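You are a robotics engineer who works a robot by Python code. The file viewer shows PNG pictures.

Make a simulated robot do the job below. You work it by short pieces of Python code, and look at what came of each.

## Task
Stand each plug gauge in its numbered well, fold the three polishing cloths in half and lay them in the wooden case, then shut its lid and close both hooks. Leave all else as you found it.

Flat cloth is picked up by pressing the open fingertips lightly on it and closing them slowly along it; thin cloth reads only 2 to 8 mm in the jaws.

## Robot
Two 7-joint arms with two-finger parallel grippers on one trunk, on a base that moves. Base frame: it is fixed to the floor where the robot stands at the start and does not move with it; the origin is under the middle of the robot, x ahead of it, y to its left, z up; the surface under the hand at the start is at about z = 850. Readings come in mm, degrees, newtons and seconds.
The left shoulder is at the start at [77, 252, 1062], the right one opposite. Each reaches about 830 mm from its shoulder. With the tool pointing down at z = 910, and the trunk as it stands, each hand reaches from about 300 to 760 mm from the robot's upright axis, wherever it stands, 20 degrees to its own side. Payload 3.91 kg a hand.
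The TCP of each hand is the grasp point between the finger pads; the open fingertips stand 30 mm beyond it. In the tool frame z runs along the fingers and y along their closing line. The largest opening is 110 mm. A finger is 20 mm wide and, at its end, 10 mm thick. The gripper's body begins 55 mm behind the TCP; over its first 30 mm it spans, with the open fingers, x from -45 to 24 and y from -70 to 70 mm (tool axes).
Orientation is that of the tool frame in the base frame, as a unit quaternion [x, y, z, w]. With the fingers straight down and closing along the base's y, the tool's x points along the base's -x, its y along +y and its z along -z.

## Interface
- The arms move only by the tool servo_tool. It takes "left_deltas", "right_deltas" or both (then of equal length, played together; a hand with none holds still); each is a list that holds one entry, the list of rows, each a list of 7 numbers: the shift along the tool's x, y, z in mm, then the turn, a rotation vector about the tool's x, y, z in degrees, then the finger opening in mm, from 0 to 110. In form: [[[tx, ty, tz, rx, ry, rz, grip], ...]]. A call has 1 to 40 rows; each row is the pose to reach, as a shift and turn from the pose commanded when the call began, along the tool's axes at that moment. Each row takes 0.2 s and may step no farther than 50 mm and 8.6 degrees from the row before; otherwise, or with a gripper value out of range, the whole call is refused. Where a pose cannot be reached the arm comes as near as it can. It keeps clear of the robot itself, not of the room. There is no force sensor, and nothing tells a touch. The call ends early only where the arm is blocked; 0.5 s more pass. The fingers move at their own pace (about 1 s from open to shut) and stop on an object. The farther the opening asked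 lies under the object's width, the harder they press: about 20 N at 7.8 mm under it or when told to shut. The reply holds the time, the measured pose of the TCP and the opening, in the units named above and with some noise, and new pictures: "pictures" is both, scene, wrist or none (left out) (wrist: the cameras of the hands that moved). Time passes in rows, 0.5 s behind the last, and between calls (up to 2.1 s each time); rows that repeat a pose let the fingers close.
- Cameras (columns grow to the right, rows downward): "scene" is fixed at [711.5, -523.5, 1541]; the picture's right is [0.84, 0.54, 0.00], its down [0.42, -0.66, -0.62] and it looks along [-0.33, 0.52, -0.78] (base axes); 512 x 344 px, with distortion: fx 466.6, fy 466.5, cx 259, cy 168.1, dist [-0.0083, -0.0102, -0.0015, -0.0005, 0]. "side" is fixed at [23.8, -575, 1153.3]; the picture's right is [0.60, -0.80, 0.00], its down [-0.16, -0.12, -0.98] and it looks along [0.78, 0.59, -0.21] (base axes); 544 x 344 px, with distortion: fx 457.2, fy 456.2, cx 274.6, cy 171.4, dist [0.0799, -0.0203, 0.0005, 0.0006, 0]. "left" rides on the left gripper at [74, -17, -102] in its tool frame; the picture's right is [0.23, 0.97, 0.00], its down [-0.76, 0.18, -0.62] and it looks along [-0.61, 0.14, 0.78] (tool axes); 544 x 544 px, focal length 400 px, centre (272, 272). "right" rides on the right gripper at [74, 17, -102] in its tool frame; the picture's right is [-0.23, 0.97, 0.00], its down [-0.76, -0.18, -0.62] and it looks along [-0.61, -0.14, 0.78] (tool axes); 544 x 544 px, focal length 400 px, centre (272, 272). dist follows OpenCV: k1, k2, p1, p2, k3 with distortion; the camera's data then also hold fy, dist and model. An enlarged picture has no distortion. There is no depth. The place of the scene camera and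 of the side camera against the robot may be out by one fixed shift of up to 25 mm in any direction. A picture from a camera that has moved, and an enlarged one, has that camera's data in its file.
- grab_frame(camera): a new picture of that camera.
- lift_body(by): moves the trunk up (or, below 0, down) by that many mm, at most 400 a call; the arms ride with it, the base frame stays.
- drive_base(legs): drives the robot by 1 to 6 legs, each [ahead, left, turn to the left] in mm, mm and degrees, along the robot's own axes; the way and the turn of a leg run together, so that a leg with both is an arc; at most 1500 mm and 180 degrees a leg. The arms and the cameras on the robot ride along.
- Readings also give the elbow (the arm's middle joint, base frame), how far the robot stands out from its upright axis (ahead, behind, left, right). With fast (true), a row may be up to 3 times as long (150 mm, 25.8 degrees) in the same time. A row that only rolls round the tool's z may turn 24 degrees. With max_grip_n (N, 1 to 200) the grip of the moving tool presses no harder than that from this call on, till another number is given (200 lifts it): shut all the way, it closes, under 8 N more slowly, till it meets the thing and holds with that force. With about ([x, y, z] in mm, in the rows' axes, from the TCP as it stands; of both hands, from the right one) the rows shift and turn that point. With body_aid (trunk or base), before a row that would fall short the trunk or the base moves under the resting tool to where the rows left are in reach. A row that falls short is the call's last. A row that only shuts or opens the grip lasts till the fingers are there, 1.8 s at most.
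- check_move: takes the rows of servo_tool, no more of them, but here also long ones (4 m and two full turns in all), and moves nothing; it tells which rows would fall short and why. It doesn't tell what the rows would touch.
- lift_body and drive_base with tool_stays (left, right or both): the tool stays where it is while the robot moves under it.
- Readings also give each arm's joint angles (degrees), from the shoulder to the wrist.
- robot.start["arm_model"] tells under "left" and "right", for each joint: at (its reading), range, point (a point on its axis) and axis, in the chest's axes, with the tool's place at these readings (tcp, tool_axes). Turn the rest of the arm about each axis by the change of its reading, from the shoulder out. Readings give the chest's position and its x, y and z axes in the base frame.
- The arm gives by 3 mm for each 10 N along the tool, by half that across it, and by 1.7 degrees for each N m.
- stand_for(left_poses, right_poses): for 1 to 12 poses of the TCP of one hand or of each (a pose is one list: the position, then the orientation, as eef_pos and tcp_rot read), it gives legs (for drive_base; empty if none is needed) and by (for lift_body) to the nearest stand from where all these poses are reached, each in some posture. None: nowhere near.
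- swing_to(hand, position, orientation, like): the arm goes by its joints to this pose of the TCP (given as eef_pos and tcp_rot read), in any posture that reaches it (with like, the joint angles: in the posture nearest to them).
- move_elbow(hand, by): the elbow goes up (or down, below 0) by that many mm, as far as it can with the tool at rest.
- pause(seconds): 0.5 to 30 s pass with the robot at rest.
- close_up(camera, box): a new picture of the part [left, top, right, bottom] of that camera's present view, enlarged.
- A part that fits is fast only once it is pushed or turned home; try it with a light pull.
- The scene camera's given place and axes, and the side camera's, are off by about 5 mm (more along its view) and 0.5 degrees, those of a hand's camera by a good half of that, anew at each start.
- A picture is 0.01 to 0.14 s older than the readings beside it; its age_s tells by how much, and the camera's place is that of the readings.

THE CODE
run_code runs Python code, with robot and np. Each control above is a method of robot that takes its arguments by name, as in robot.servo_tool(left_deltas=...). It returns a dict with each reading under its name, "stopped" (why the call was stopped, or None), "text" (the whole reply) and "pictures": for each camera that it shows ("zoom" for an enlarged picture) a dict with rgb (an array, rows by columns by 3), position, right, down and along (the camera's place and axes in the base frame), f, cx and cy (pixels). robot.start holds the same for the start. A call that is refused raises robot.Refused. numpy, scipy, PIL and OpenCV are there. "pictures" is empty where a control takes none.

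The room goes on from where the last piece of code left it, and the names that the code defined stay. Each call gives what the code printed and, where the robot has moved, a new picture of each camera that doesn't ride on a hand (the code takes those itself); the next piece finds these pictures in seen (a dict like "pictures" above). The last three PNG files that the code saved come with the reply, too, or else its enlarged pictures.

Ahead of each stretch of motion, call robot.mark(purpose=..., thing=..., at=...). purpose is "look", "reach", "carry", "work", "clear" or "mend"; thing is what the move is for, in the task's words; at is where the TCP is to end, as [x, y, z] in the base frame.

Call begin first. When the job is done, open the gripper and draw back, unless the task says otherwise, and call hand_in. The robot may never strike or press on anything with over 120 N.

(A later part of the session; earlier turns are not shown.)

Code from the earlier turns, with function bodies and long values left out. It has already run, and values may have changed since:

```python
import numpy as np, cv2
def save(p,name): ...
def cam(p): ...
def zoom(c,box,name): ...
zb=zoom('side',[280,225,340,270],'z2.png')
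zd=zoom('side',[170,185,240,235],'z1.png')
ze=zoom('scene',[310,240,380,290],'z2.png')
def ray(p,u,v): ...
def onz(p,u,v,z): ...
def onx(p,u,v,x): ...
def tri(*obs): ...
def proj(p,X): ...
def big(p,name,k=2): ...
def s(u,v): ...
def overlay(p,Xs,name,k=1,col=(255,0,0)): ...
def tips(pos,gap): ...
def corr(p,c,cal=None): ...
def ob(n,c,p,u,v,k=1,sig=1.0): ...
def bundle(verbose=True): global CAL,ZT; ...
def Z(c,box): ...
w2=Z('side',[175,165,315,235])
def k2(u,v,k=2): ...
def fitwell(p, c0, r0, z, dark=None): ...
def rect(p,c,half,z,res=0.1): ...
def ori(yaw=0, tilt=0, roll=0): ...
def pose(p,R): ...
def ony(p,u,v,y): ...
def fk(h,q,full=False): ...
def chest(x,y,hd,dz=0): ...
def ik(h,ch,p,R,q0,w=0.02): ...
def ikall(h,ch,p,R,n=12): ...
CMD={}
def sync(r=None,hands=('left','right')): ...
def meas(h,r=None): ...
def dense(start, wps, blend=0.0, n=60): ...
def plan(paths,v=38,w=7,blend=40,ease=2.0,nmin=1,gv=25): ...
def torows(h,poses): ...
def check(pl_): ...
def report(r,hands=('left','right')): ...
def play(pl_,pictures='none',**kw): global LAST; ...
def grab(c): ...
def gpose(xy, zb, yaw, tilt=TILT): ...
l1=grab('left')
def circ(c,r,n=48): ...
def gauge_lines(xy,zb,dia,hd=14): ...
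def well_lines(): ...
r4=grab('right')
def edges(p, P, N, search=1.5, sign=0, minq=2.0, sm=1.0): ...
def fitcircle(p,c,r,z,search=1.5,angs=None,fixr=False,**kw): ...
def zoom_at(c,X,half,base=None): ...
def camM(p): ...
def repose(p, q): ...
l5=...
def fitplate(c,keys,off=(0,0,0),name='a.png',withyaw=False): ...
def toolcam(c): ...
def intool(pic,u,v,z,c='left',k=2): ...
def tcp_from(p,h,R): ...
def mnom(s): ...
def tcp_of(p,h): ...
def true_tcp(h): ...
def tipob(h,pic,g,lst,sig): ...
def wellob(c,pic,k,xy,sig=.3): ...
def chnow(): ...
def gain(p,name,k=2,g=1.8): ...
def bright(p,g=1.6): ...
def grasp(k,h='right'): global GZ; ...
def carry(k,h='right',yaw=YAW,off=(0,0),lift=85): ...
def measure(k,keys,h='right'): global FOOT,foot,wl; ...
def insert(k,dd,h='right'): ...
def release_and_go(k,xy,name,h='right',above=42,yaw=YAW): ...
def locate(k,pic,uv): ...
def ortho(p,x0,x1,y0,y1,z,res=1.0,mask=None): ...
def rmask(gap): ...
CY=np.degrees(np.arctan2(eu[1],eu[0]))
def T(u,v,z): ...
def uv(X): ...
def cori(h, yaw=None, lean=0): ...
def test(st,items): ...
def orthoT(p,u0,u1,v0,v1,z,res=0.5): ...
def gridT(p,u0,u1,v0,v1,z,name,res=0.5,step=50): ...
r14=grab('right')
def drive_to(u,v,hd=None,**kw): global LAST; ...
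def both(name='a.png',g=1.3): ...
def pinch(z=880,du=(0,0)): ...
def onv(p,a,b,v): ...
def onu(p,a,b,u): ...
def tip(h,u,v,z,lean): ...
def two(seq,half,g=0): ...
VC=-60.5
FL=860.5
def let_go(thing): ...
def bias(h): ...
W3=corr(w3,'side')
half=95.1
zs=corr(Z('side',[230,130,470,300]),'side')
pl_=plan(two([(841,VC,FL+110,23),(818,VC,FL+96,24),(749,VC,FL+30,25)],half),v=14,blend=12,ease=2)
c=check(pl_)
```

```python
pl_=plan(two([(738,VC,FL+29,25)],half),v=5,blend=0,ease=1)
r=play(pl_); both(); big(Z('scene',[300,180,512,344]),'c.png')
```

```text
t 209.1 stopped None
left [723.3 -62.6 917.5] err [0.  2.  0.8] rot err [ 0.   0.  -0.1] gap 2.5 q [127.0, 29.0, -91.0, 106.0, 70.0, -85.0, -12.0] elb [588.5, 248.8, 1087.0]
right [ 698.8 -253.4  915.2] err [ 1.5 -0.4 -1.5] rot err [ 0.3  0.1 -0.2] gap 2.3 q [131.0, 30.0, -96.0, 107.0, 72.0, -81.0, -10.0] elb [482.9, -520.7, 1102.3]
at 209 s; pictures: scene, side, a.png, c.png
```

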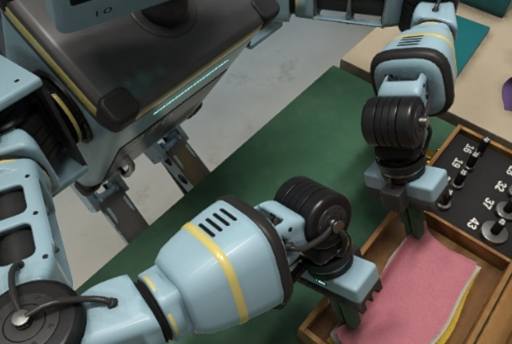

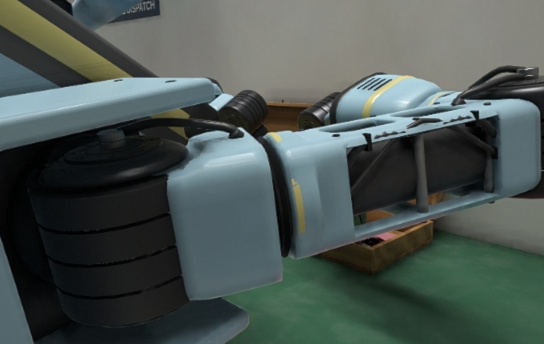

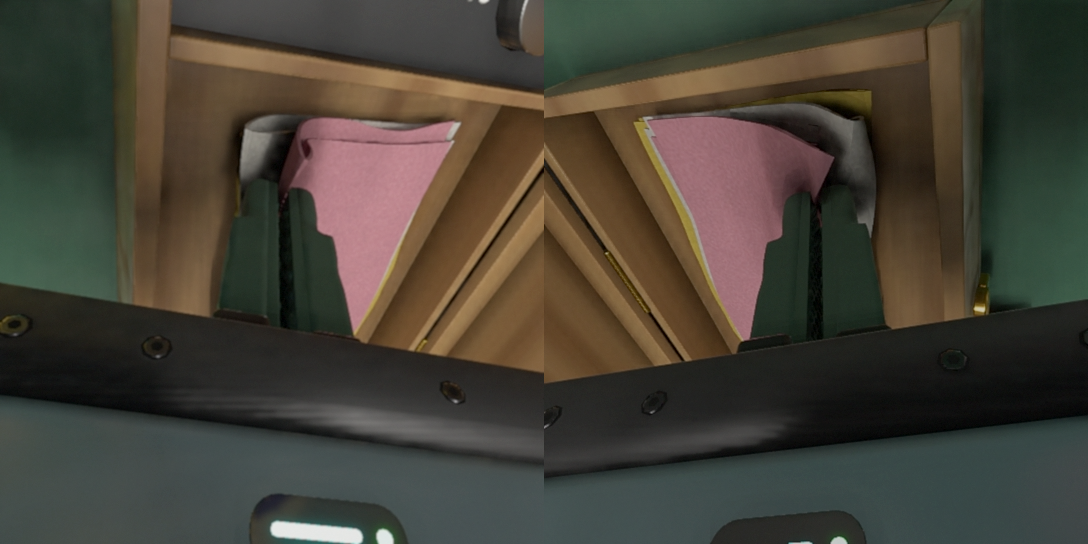

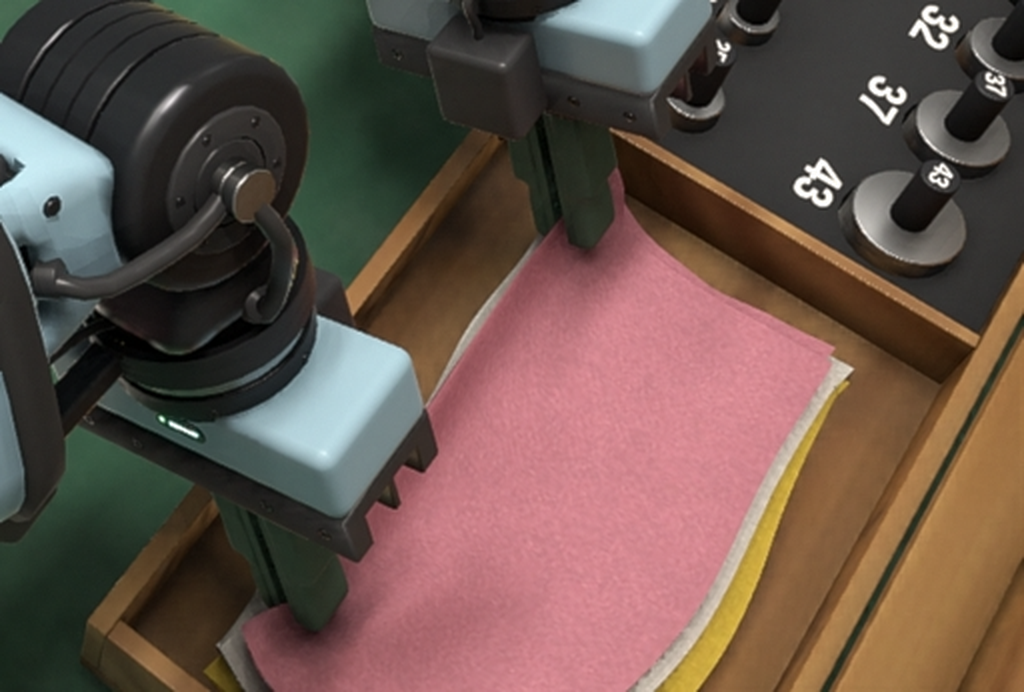

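```python
r=let_go('pink polishing cloth'); both(); big(Z('scene',[300,180,512,344]),'c.png')
```

```text
t 211.4 stopped None
left [701.8 -59.6 966.3] err [ 1.6  1.8 -0.2] rot err [-0.1  0.  -0.2] gap 26.3 q [131.0, 30.0, -88.0, 110.0, 75.0, -89.0, -10.0] elb [586.4, 253.4, 1111.6]
right [ 675.2 -250.4  965.9] err [ 0.9 -0.5 -0.6] rot err [-0.  -0.1 -0.2] gap 26.1 q [135.0, 31.0, -92.0, 111.0, 77.0, -86.0, -9.0] elb [477.8, -522.0, 1129.2]
at 211 s; pictures: scene, side, a.png, c.png
```

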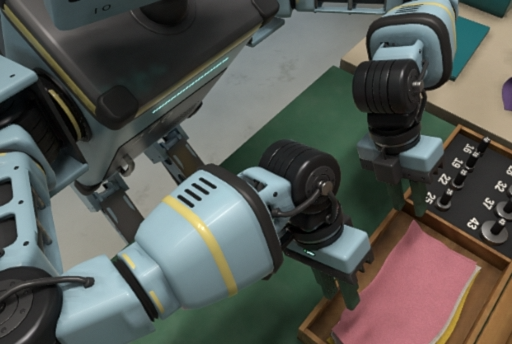

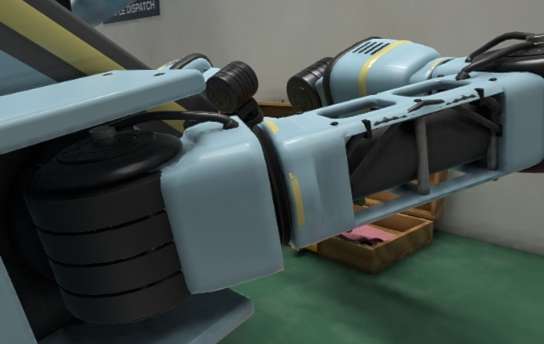

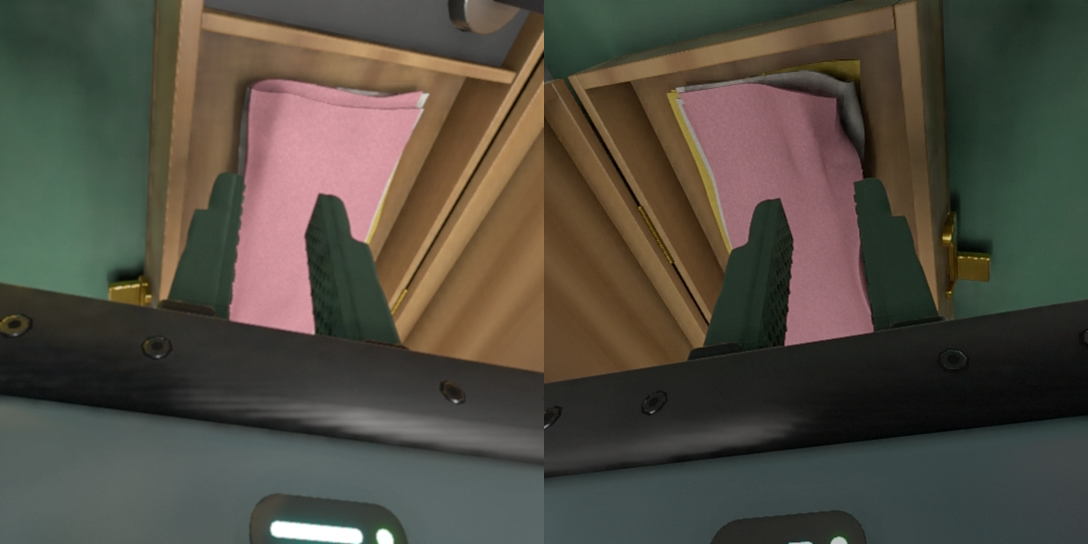

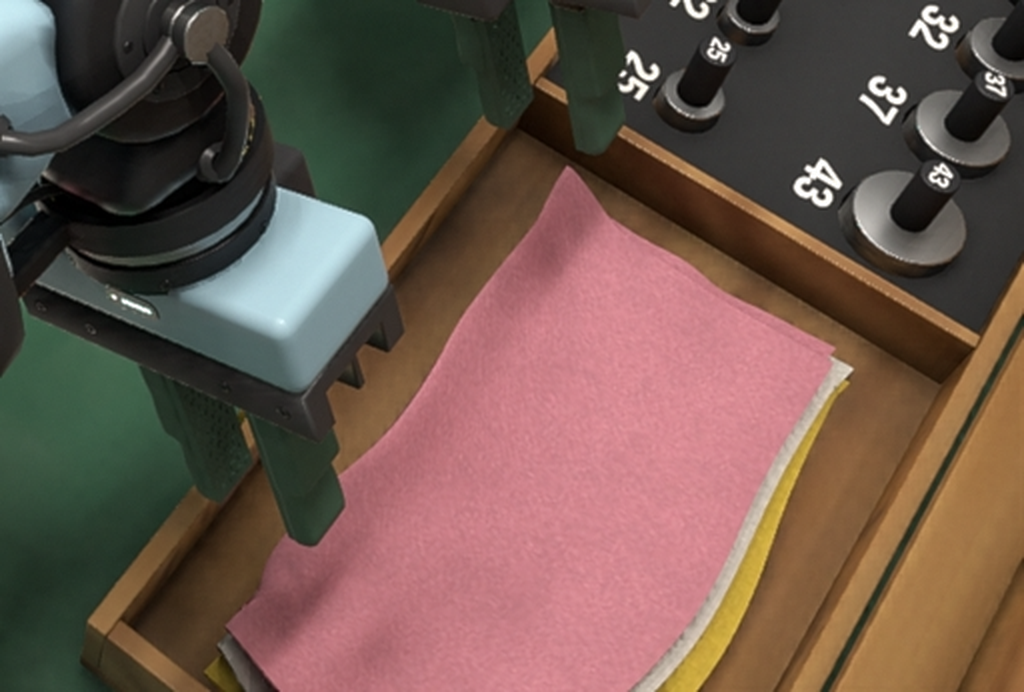

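```python
gain(Z('right',[110,50,330,270]),'c.png',1,1.2)
robot.mark(purpose='reach',thing='lid of the wooden case',at=T(916,48,1117).tolist())
LT=42; Rl=ori(CY,LT); pre=T(928,48,1102)-75*Rl.apply([0,0,1])
pl_=plan({'left':[(T(715,42,1040),cori('left',CY+25,28),45),(T(800,48,1160),ori(CY-10,38),90),(pre,Rl,100)],
          'right':[(T(660,-170,1010),cori('right',CY-25,22),30),(T(590,-190,1000),ori(CY+10,25),34),(T(580,-190,990),ori(CY,25),36)]},v=36,w=8,blend=50)
c=check(pl_); assert 'every row' in c['text']
r=play(pl_); l8=grab('left'); gain(l8,'a.png',2,1.3); big(Z('side',[230,60,470,300]),'b.png')
```

```text
CHECK every row is in reach
t 215.2 stopped None
left [ 877.9  -71.  1156.6] err [ 1.7  1.1 -1.1] rot err [-0.   0.1  0.2] gap 99.1 q [140.0, 14.0, -76.0, 62.0, 66.0, -85.0, 46.0] elb [582.9, 171.9, 1169.6]
right [ 549.  -266.6  990.6] err [0.3 0.7 0.6] rot err [ 0.  -0.3  0.1] gap 36.2 q [139.0, 40.0, -85.0, 136.0, 85.0, -94.0, 96.0] elb [437.8, -564.4, 1142.5]
at 215 s; pictures: scene, side, c.png, a.png, b.png
```

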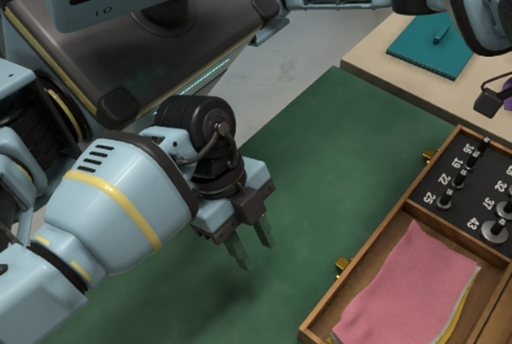

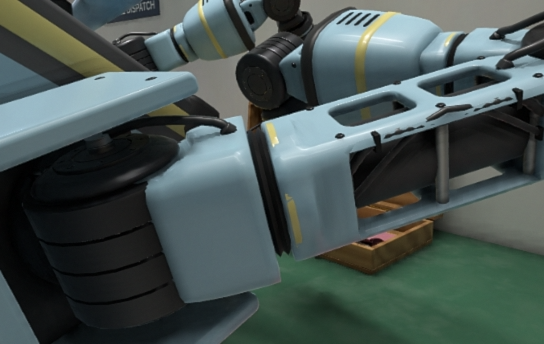

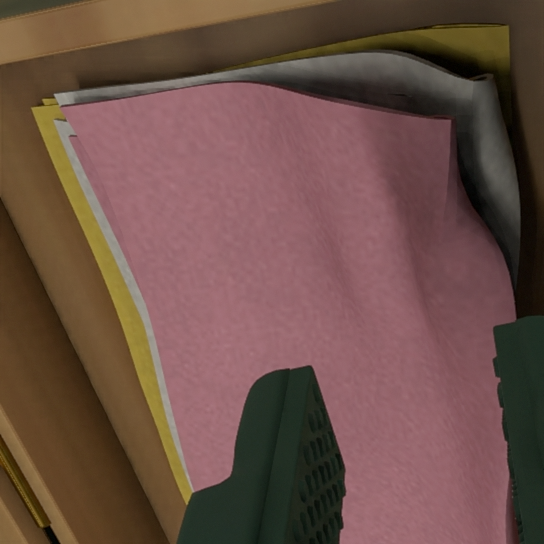

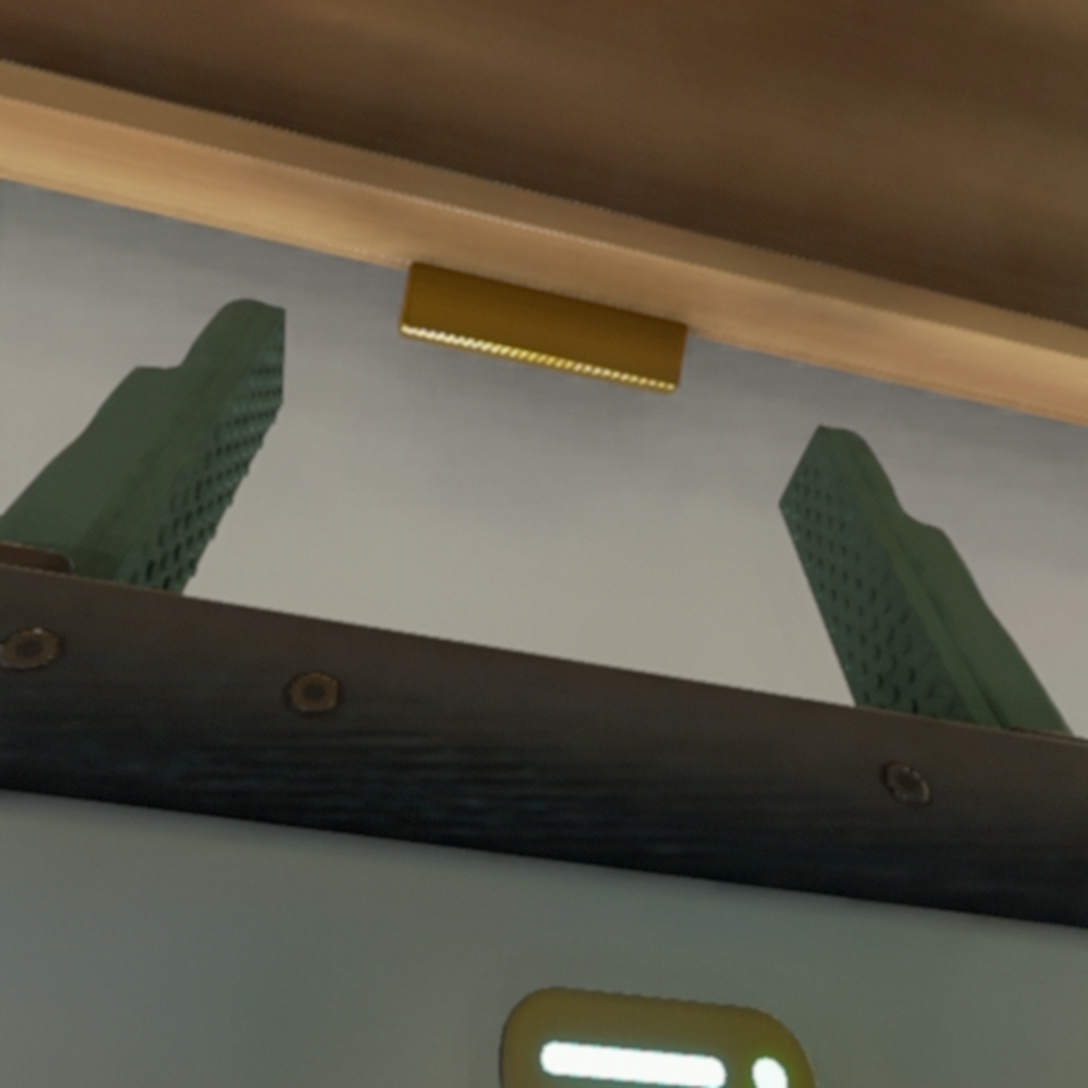

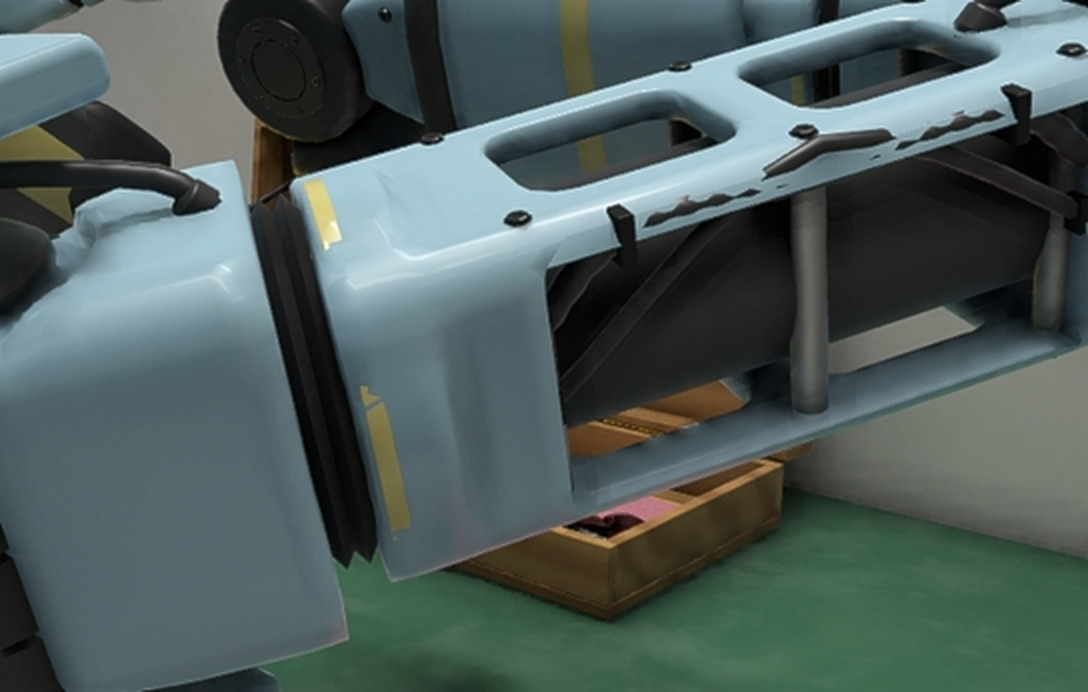

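```python
L8=corr(l8,'left')
X,e=tri((L8,*k2(401,330)),(W3,*k2(528,59))); print('top R',uv(X),e)
for n,q in [('topR',(401,330)),('topL',(678,387)),('botR',(412,263)),('botL',(688,324))]: print(n,onu(L8,*k2(*q),933),onu(L8,*k2(*q),936))
for n,q in [('rim top edge',(550,227)),('rim inner',(560,190)),('outer back edge',(300,244))]: print(n,onu(L8,*k2(*q),904.8),onu(L8,*k2(*q),940.7))
R4=corr(r4,'right'); R14=corr(r14,'right')
X,e=tri((R4,*k2(753,491)),(W3,*k2(716,578))); print('hinge?',uv(X),e)
X,e=tri((R4,*k2(648,477)),(W3,*k2(716,578))); print('hinge R end',uv(X),e)
X,e=tri((R4,*k2(753,491)),(W3,*k2(616,557))); print('hinge L end',uv(X),e)
X,e=tri((R14,*k2(82,611)),(R4,*k2(648,477))); print('hinge R end',uv(X),e)
L5f=corr(l5,'left'); X,e=tri((L5f,*k2(324,375)),(corr(w2,'side'),*k2(828,236))); print('hinge2',uv(X),e)
```

```text
top R [ 936.    15.3 1108.5] [0.3, 0.3]
topR [ 933.    15.7 1109.5] [ 936.    15.5 1108.3]
topL [ 933.    83.1 1108.8] [ 936.    83.9 1107.5]
botR [ 933.    15.2 1092.7] [ 936.    14.9 1091.1]
botL [ 933.    83.5 1092.1] [ 936.    84.3 1090.6]
rim top edge [ 904.8   43.6 1092.6] [ 940.7   46.4 1070.7]
rim inner [ 904.8   44.3 1083.9] [ 940.7   47.3 1059.9]
outer back edge [ 904.8   -3.8 1108.5] [ 940.7  -12.2 1090.4]
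hinge? [898.9 -92.6 888.4] [21.7, 21.7]
hinge R end [ 885.7 -125.2  894.9] [0.1, 0.1]
hinge L end [885.3 -75.6 894.5] [0.2, 0.2]
hinge R end [ 885.4 -125.3  894. ] [0.7, 0.7]
hinge2 [885.5 173.8 895.2] [0.2, 0.2]
at 215 s; pictures: none, as the robot has not moved
```

```python
bL=tcp_of(l8,'left')[0]-CMD['left'][0]; print('bias',bL, bias('left'))
HU,HZ=886.0,894.7
P0=np.array([937.3,1107.6]); RAD=np.hypot(P0[0]-HU,P0[1]-HZ); A0=np.degrees(np.arctan2(P0[0]-HU,P0[1]-HZ)); print(RAD,A0)
def lidpose(a,tilt,dr=0):
    R=ori(CY,tilt); r_=RAD+dr
    return T(HU+r_*np.sin(np.radians(a)),49.5,HZ+r_*np.cos(np.radians(a)))-20*R.apply([0,0,1])-bL,R
p,R=lidpose(A0,LT)
pl_=plan({'left':[(p,R,86)]},v=16,gv=10)
c=check(pl_); assert 'every row' in c['text']
r=play(pl_); l9=grab('left'); gain(l9,'a.png',2,1.3)
AE=np.degrees(np.arctan2(-np.sqrt(RAD**2-30**2),30)); print(AE)
N=22; f=(1-np.cos(np.pi*np.arange(1,N+1)/N))/2
arc={'left':[[*lidpose(A0+(AE+6-A0)*x,LT+10*x),0] for x in f]}
c=check(arc)
```

```text
bias [ 1.3  1.6 -0.9] [ 1.3  1.6 -1. ]
218.99337889534453 13.547632539378476
CHECK every row is in reach
t 216.9 stopped None
left [ 921.7  -77.8 1121.3] err [ 1.   0.7 -2.1] rot err [0.  0.3 0.1] gap 86.6 q [138.0, 9.0, -78.0, 49.0, 66.0, -78.0, 40.0] elb [586.1, 139.5, 1155.6]
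-82.1262666425162
CHECK every row is in reach
at 217 s; pictures: scene, side, a.png
```

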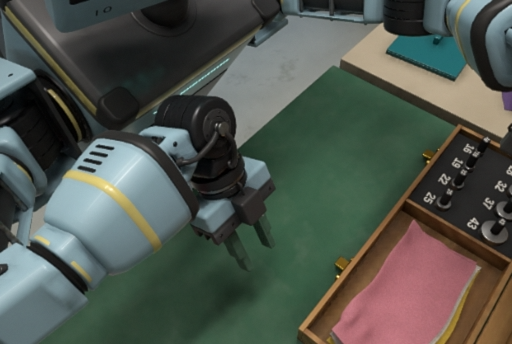

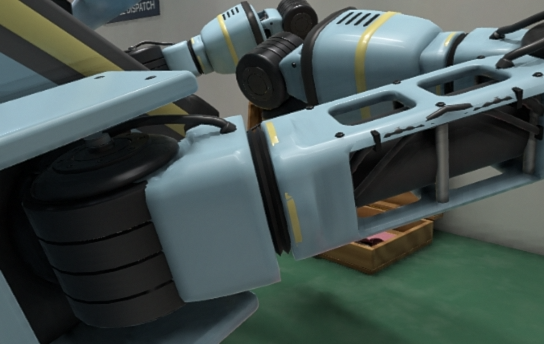

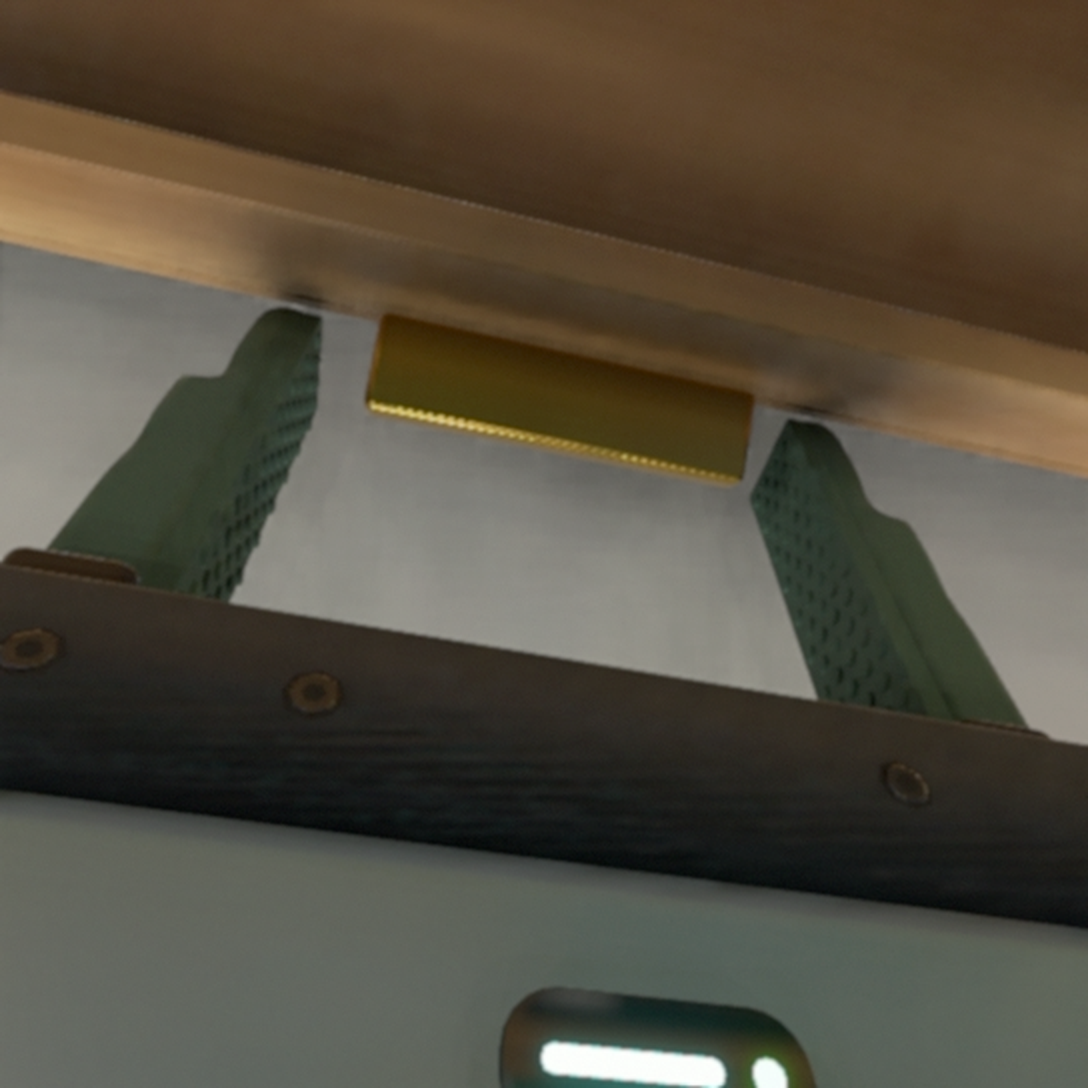

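```python
L9=corr(l9,'left')
P,Rt=tcp_of(l9,'left')
for a,b in (((401,330),(365,406)),((678,387),(743,480)),((412,263),(382,314)),((688,324),(754,397))):
    X,e=tri((L8,*k2(*a)),(L9,*k2(*b))); print(uv(X),e,'tool',Rt.inv().apply(X-P))
for w in (69,70):
    a=ray(L9,*k2(365,406)); b=ray(L9,*k2(743,480))
    Xa=T(*onv(L9,*k2(365,406),49.7-w/2)); Xb=T(*onv(L9,*k2(743,480),49.7+w/2)); print(w,uv(Xa),uv(Xb),Rt.inv().apply((Xa+Xb)/2-P))
```

```text
[ 937.8   15.5 1107.6] [0.2, 0.2] tool [ -0.3 -34.1  20.9]
[ 926.    81.4 1111.4] [0.4, 0.4] tool [ 6.  31.8 10.2]
[ 941.7   14.7 1088.3] [0.3, 0.3] tool [  9.6 -34.9  37.9]
[ 922.3   80.4 1097.6] [0.1, 0.1] tool [18.  30.7 18. ]
69 [ 942.3   15.2 1106.2] [ 932.3   84.2 1109.1] [ 0.1  0.1 20.5]
70 [ 946.7   14.7 1104.9] [ 933.6   84.7 1108.7] [-1.5  0.1 23. ]
at 217 s; pictures: none, as the robot has not moved
```

```python
p,R,_=CMD['left']
r=play({'left':[[p,R,0],[p,R,0]]},max_grip_n=14)
assert 64<r['left_finger_gap']<73
robot.mark(purpose='work',thing='lid of the wooden case',at=lidpose(AE,52)[0].tolist())
def lidarc(a0,a1,N):
    f=(1-np.cos(np.pi*np.arange(1,N+1)/N))/2
    return {'left':[[*lidpose(a,LT+10*(A0-a)/(A0-AE)),0] for a in a0+(a1-a0)*f]}
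r=play(lidarc(A0,-40,13)); l10=grab('left'); gain(l10,'a.png',2,1.3); gain(grab('right'),'b.png',1,1.3)
```

```text
t 218.4 stopped None
left [ 922.   -77.6 1122.9] err [ 1.3  0.9 -0.5] rot err [0.  0.3 0.1] gap 69.8 q [138.0, 9.0, -78.0, 49.0, 66.0, -78.0, 40.0] elb [586.1, 139.5, 1155.6]
t 221.3 stopped None
left [ 730.8  -51.1 1074.7] err [ 1.7  1.1 -2.2] rot err [-0.1  0.2  0.2] gap 69.9 q [136.0, 31.0, -80.0, 114.0, 60.0, -94.0, 79.0] elb [573.5, 269.0, 1139.2]
at 221 s; pictures: scene, side, a.png, b.png
```

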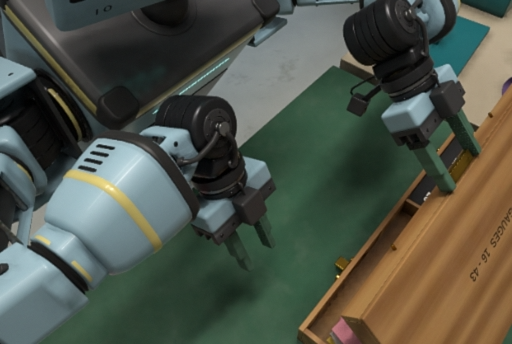

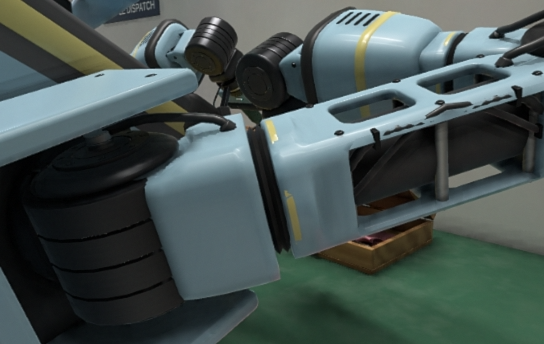

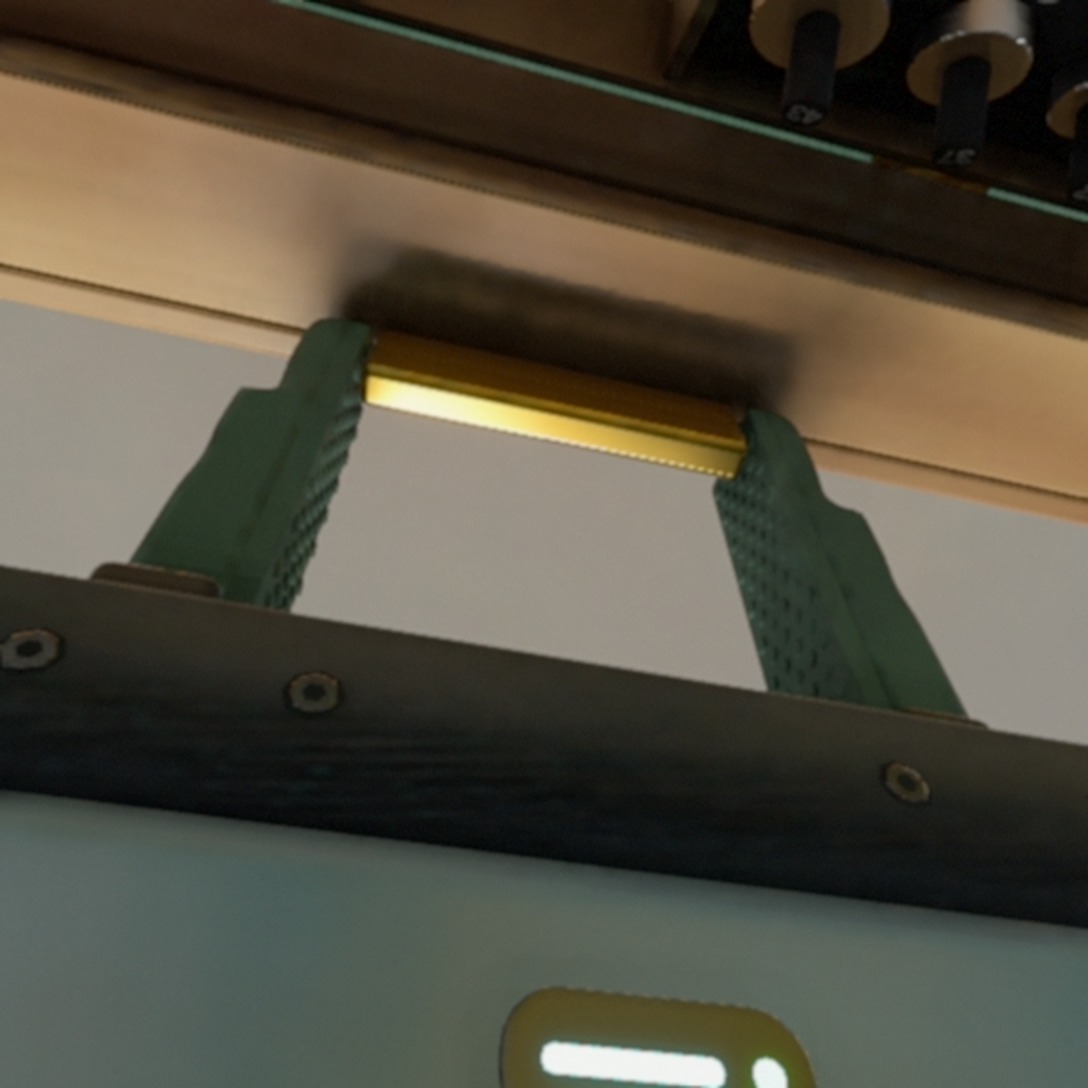

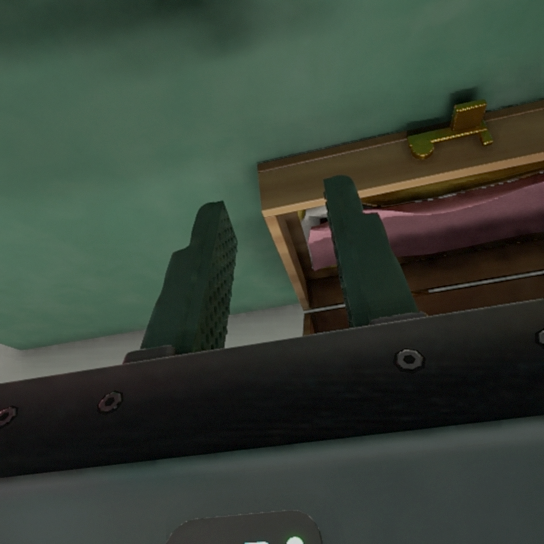

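```python
r=play(lidarc(-40,AE+2.2,12)); l11=grab('left'); gain(l11,'a.png',2,1.3); gain(grab('right'),'b.png',1,1.3); big(Z('side',[300,190,450,290]),'c.png')
```

```text
t 224.1 stopped None
left [655.  -40.8 945.6] err [ 1.   1.  -0.7] rot err [-0.2 -0.3  0.1] gap 69.9 q [124.0, 34.0, -92.0, 136.0, 39.0, -98.0, 99.0] elb [578.4, 282.0, 1071.3]
at 224 s; pictures: scene, side, a.png, b.png, c.png
```

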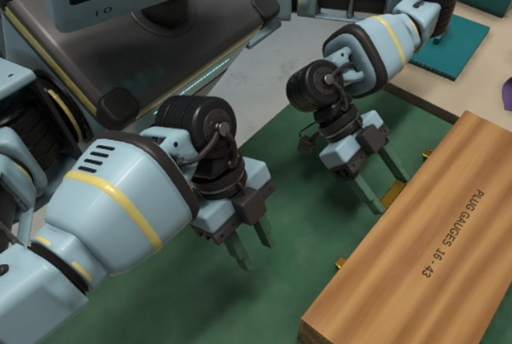

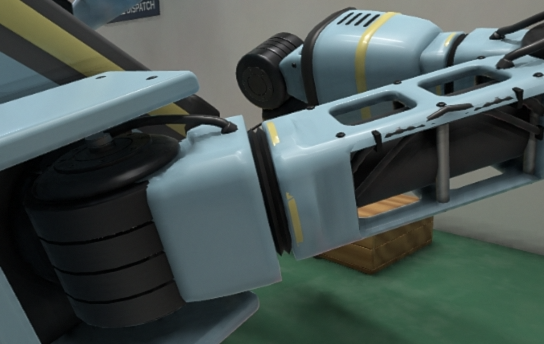

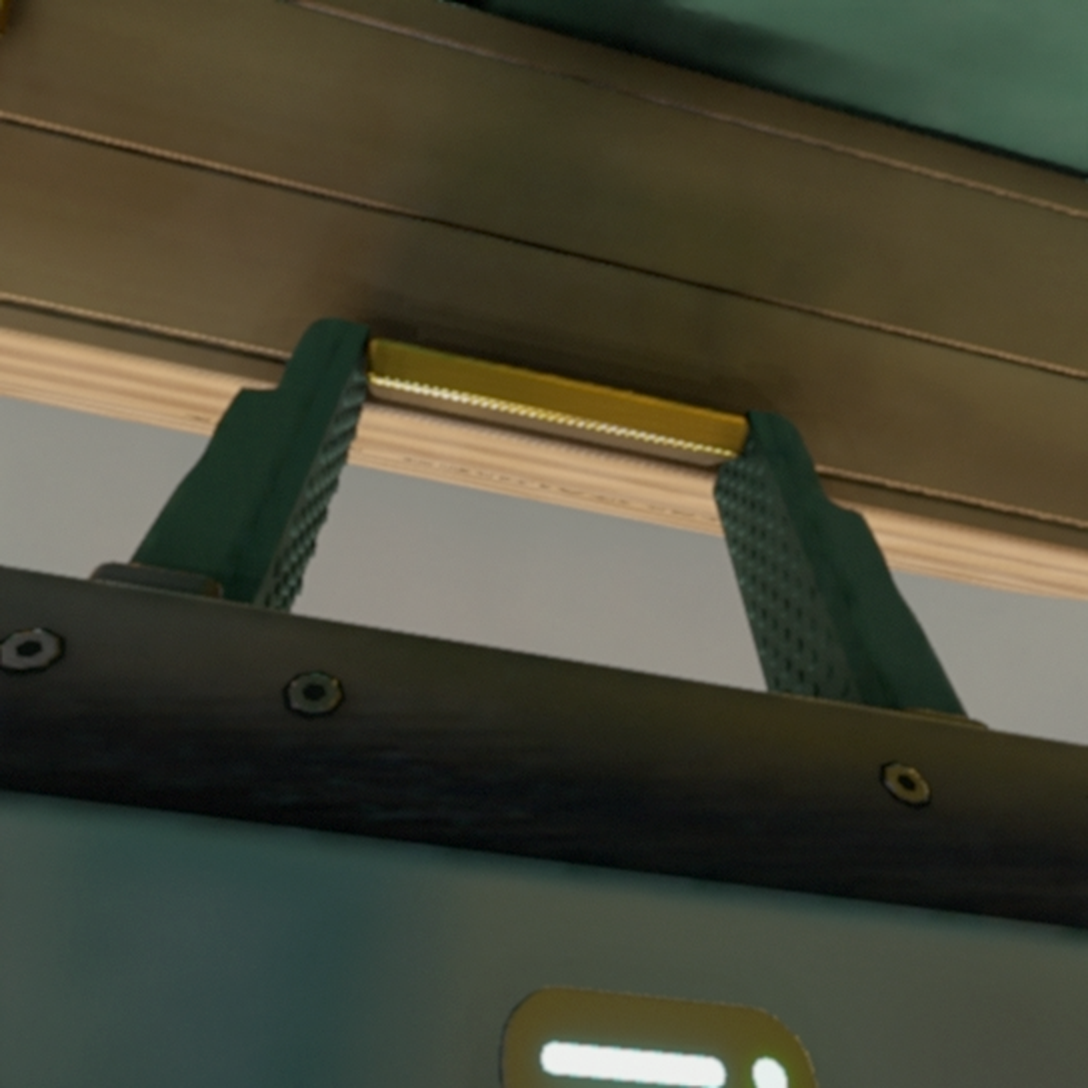

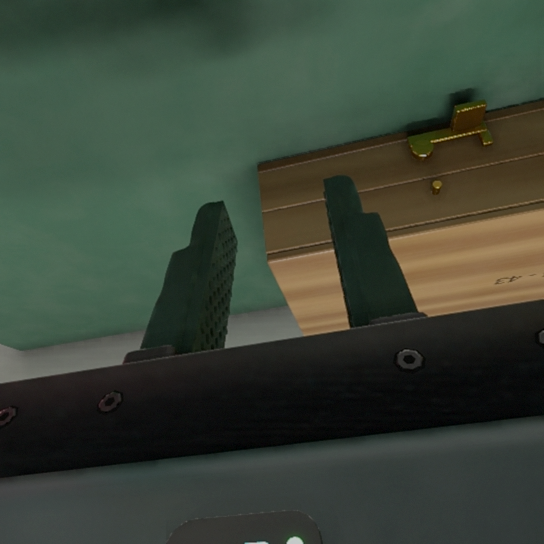

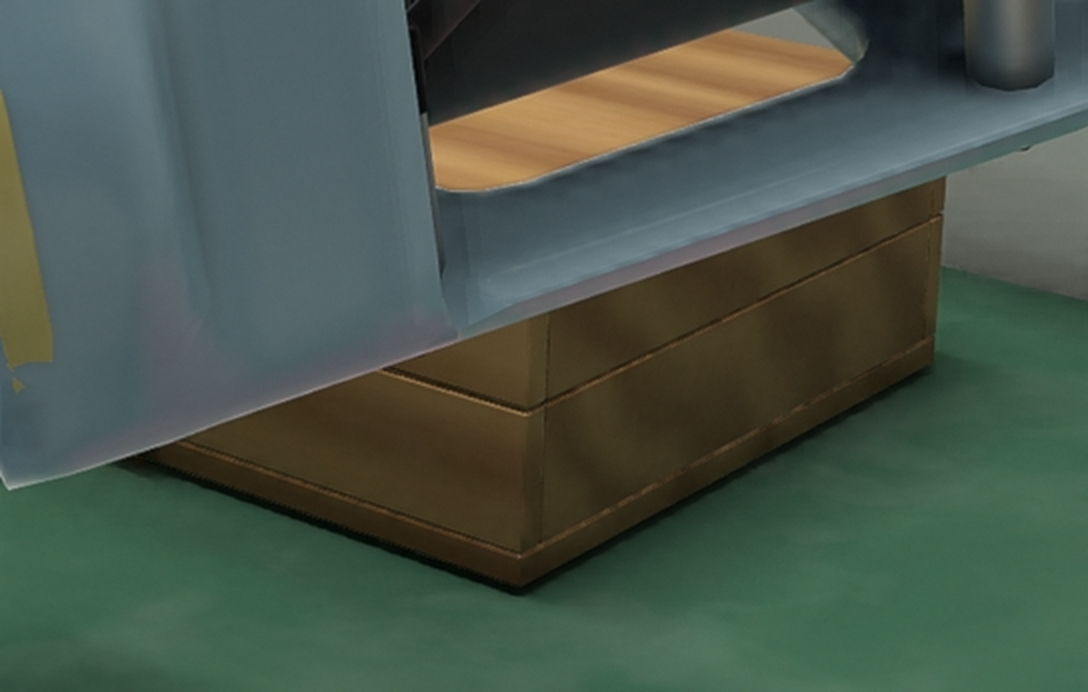

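```python
hz=Z('right',[395,85,515,205]); gain(hz,'a.png',2,1.5)
```

```text
at 224 s; pictures: a.png
```

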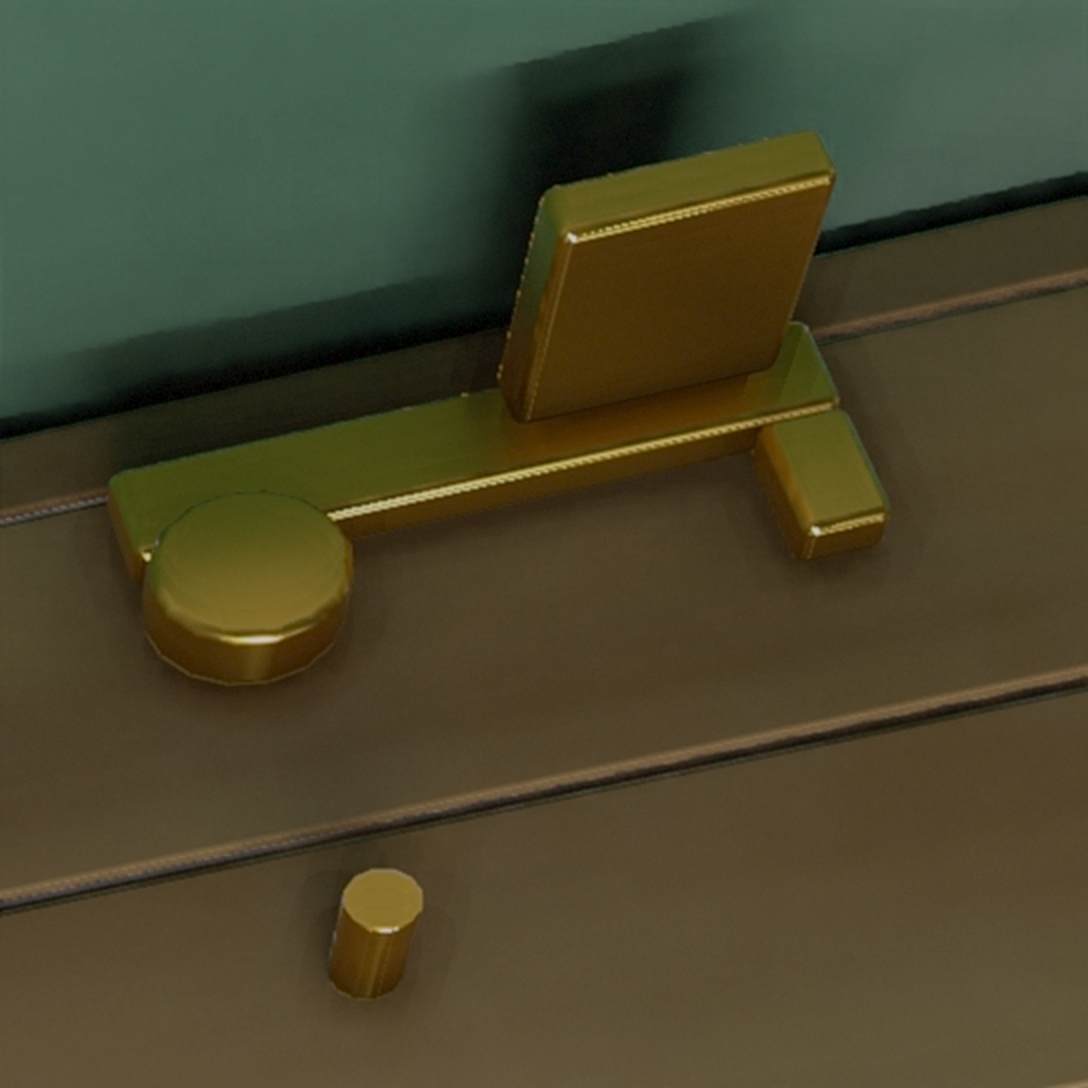

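```python
HZ_=corr(hz,'right'); ZB=corr(zb,'side'); ZE=corr(ze,'scene'); ZD=corr(zd,'side')
F={'tab top front -v':((568,237),(368,362),(366,326)),'tab top front +v':((835,177),(251,322),(450,223)),'tab top back -v':((524,420),(466,321),(490,407)),
   'boss':((250,562),(606,302),None),'nose top front -v':((812,532),(366,166),(590,266)),'tab bottom front +v':((815,130),(251,359),None)}
for n,(a,b,c) in F.items():
    o=[(HZ_,*k2(*a)),(ZB,*k2(*b))]+([(ZE,*k2(*c))] if c else [])
    X,e=tri(*o); print(n,uv(X),e)
print('seam',onu(HZ_,*k2(540,800),686),'pin root',onu(HZ_,*k2(367,968),686),'pin end',onu(HZ_,*k2(382,899),677),onu(HZ_,*k2(382,899),678))
print('left hook by side: boss',onu(ZD,*k2(570,343),680),'tab',onu(ZD,*k2(405,387),664),onu(ZD,*k2(339,364),664))
print('right hook by side: boss',onu(ZB,*k2(606,302),680),'tab',onu(ZB,*k2(368,362),664),onu(ZB,*k2(251,322),664))
L1=corr(l1,'left'); print('left hook by l1: boss',onu(L1,*k2(977,626),680),'right',onu(L1,*k2(231,487),680))
```

```text
tab top front -v [662.6 -81.1 866.2] [0.3, 0.4, 0.4]
tab top front +v [662.6 -63.8 866.2] [0.3, 0.5, 0.3]
tab top back -v [679.5 -80.7 866.1] [0.4, 0.4, 0.2]
boss [ 678.  -102.2  874.7] [0.3, 0.3]
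nose top front -v [680.6 -65.2 880.3] [0.3, 0.7, 0.5]
tab bottom front +v [661.2 -64.6 862.8] [0.1, 0.1]
seam [686.  -86.4 893.6] pin root [ 686.  -101.   904.5] pin end [ 677.  -101.6  905.4] [ 678.  -101.3  904.7]
left hook by side: boss [680.  199.1 874.4] tab [664.  221.1 866.2] [664.  238.9 866.3]
right hook by side: boss [ 680.  -100.8  874. ] tab [664.  -79.8 865.8] [664.  -62.1 865.8]
left hook by l1: boss [680.  196.4 874.6] right [ 680.  -101.9  873.1]
at 224 s; pictures: none, as the robot has not moved
```

```python
p,R,_=CMD['left']; ax=R.apply([0,0,1])
robot.mark(purpose='clear',thing='lid of the wooden case',at=(p-35*ax).tolist())
r=play({'left':[[p,R,86],[p-8*ax,R,88],[p-28*ax,R,88]]})
PV={'left':198.0,'right':-101.9}; PZ=874.6; HT=10; Rh=ori(CY,HT)
def htip(u,v,z): return T(u,v,z)-30*Rh.apply([0,0,1])
robot.mark(purpose='reach',thing='hooks of the wooden case',at=htip(664,PV['right']+29.75,856).tolist())
pl_=plan({'left':[(htip(630,190,945),ori(CY,22),50),(htip(657,PV['left']+29.75,890),Rh,32)],'right':[(htip(630,-95,935),ori(CY,15),34),(htip(657,PV['right']+29.75,890),Rh,32)]},v=30,w=6,blend=35)
c=check(pl_); assert 'every row' in c['text']
r=play(pl_)
hl=Z('left',[170,40,400,270]); hr=Z('right',[150,40,380,270]); gain(hl,'a.png',2,1.5); gain(hr,'b.png',2,1.5)
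```

```text
t 225.6 stopped None
left [632.2 -39.  963.2] err [-0.  -0.2 -0.4] rot err [ 0.2 -0.1  0. ] gap 87.5 q [126.0, 33.0, -89.0, 139.0, 44.0, -102.0, 100.0] elb [579.2, 273.6, 1080.4]
CHECK every row is in reach
t 228.2 stopped None
left [677.1 137.7 917.5] err [ 0.3  0.9 -2. ] rot err [-0.1 -0.1 -0. ] gap 31.6 q [122.0, 61.0, -83.0, 118.0, 85.0, -91.0, 57.0] elb [488.2, 406.7, 1068.5]
right [ 638.3 -160.3  920.6] err [2.4 0.  1.1] rot err [ 0.  -0.  -0.2] gap 32.2 q [129.0, 17.0, -91.0, 103.0, 87.0, -89.0, 87.0] elb [516.5, -448.0, 1107.1]
at 228 s; pictures: scene, side, a.png, b.png
```

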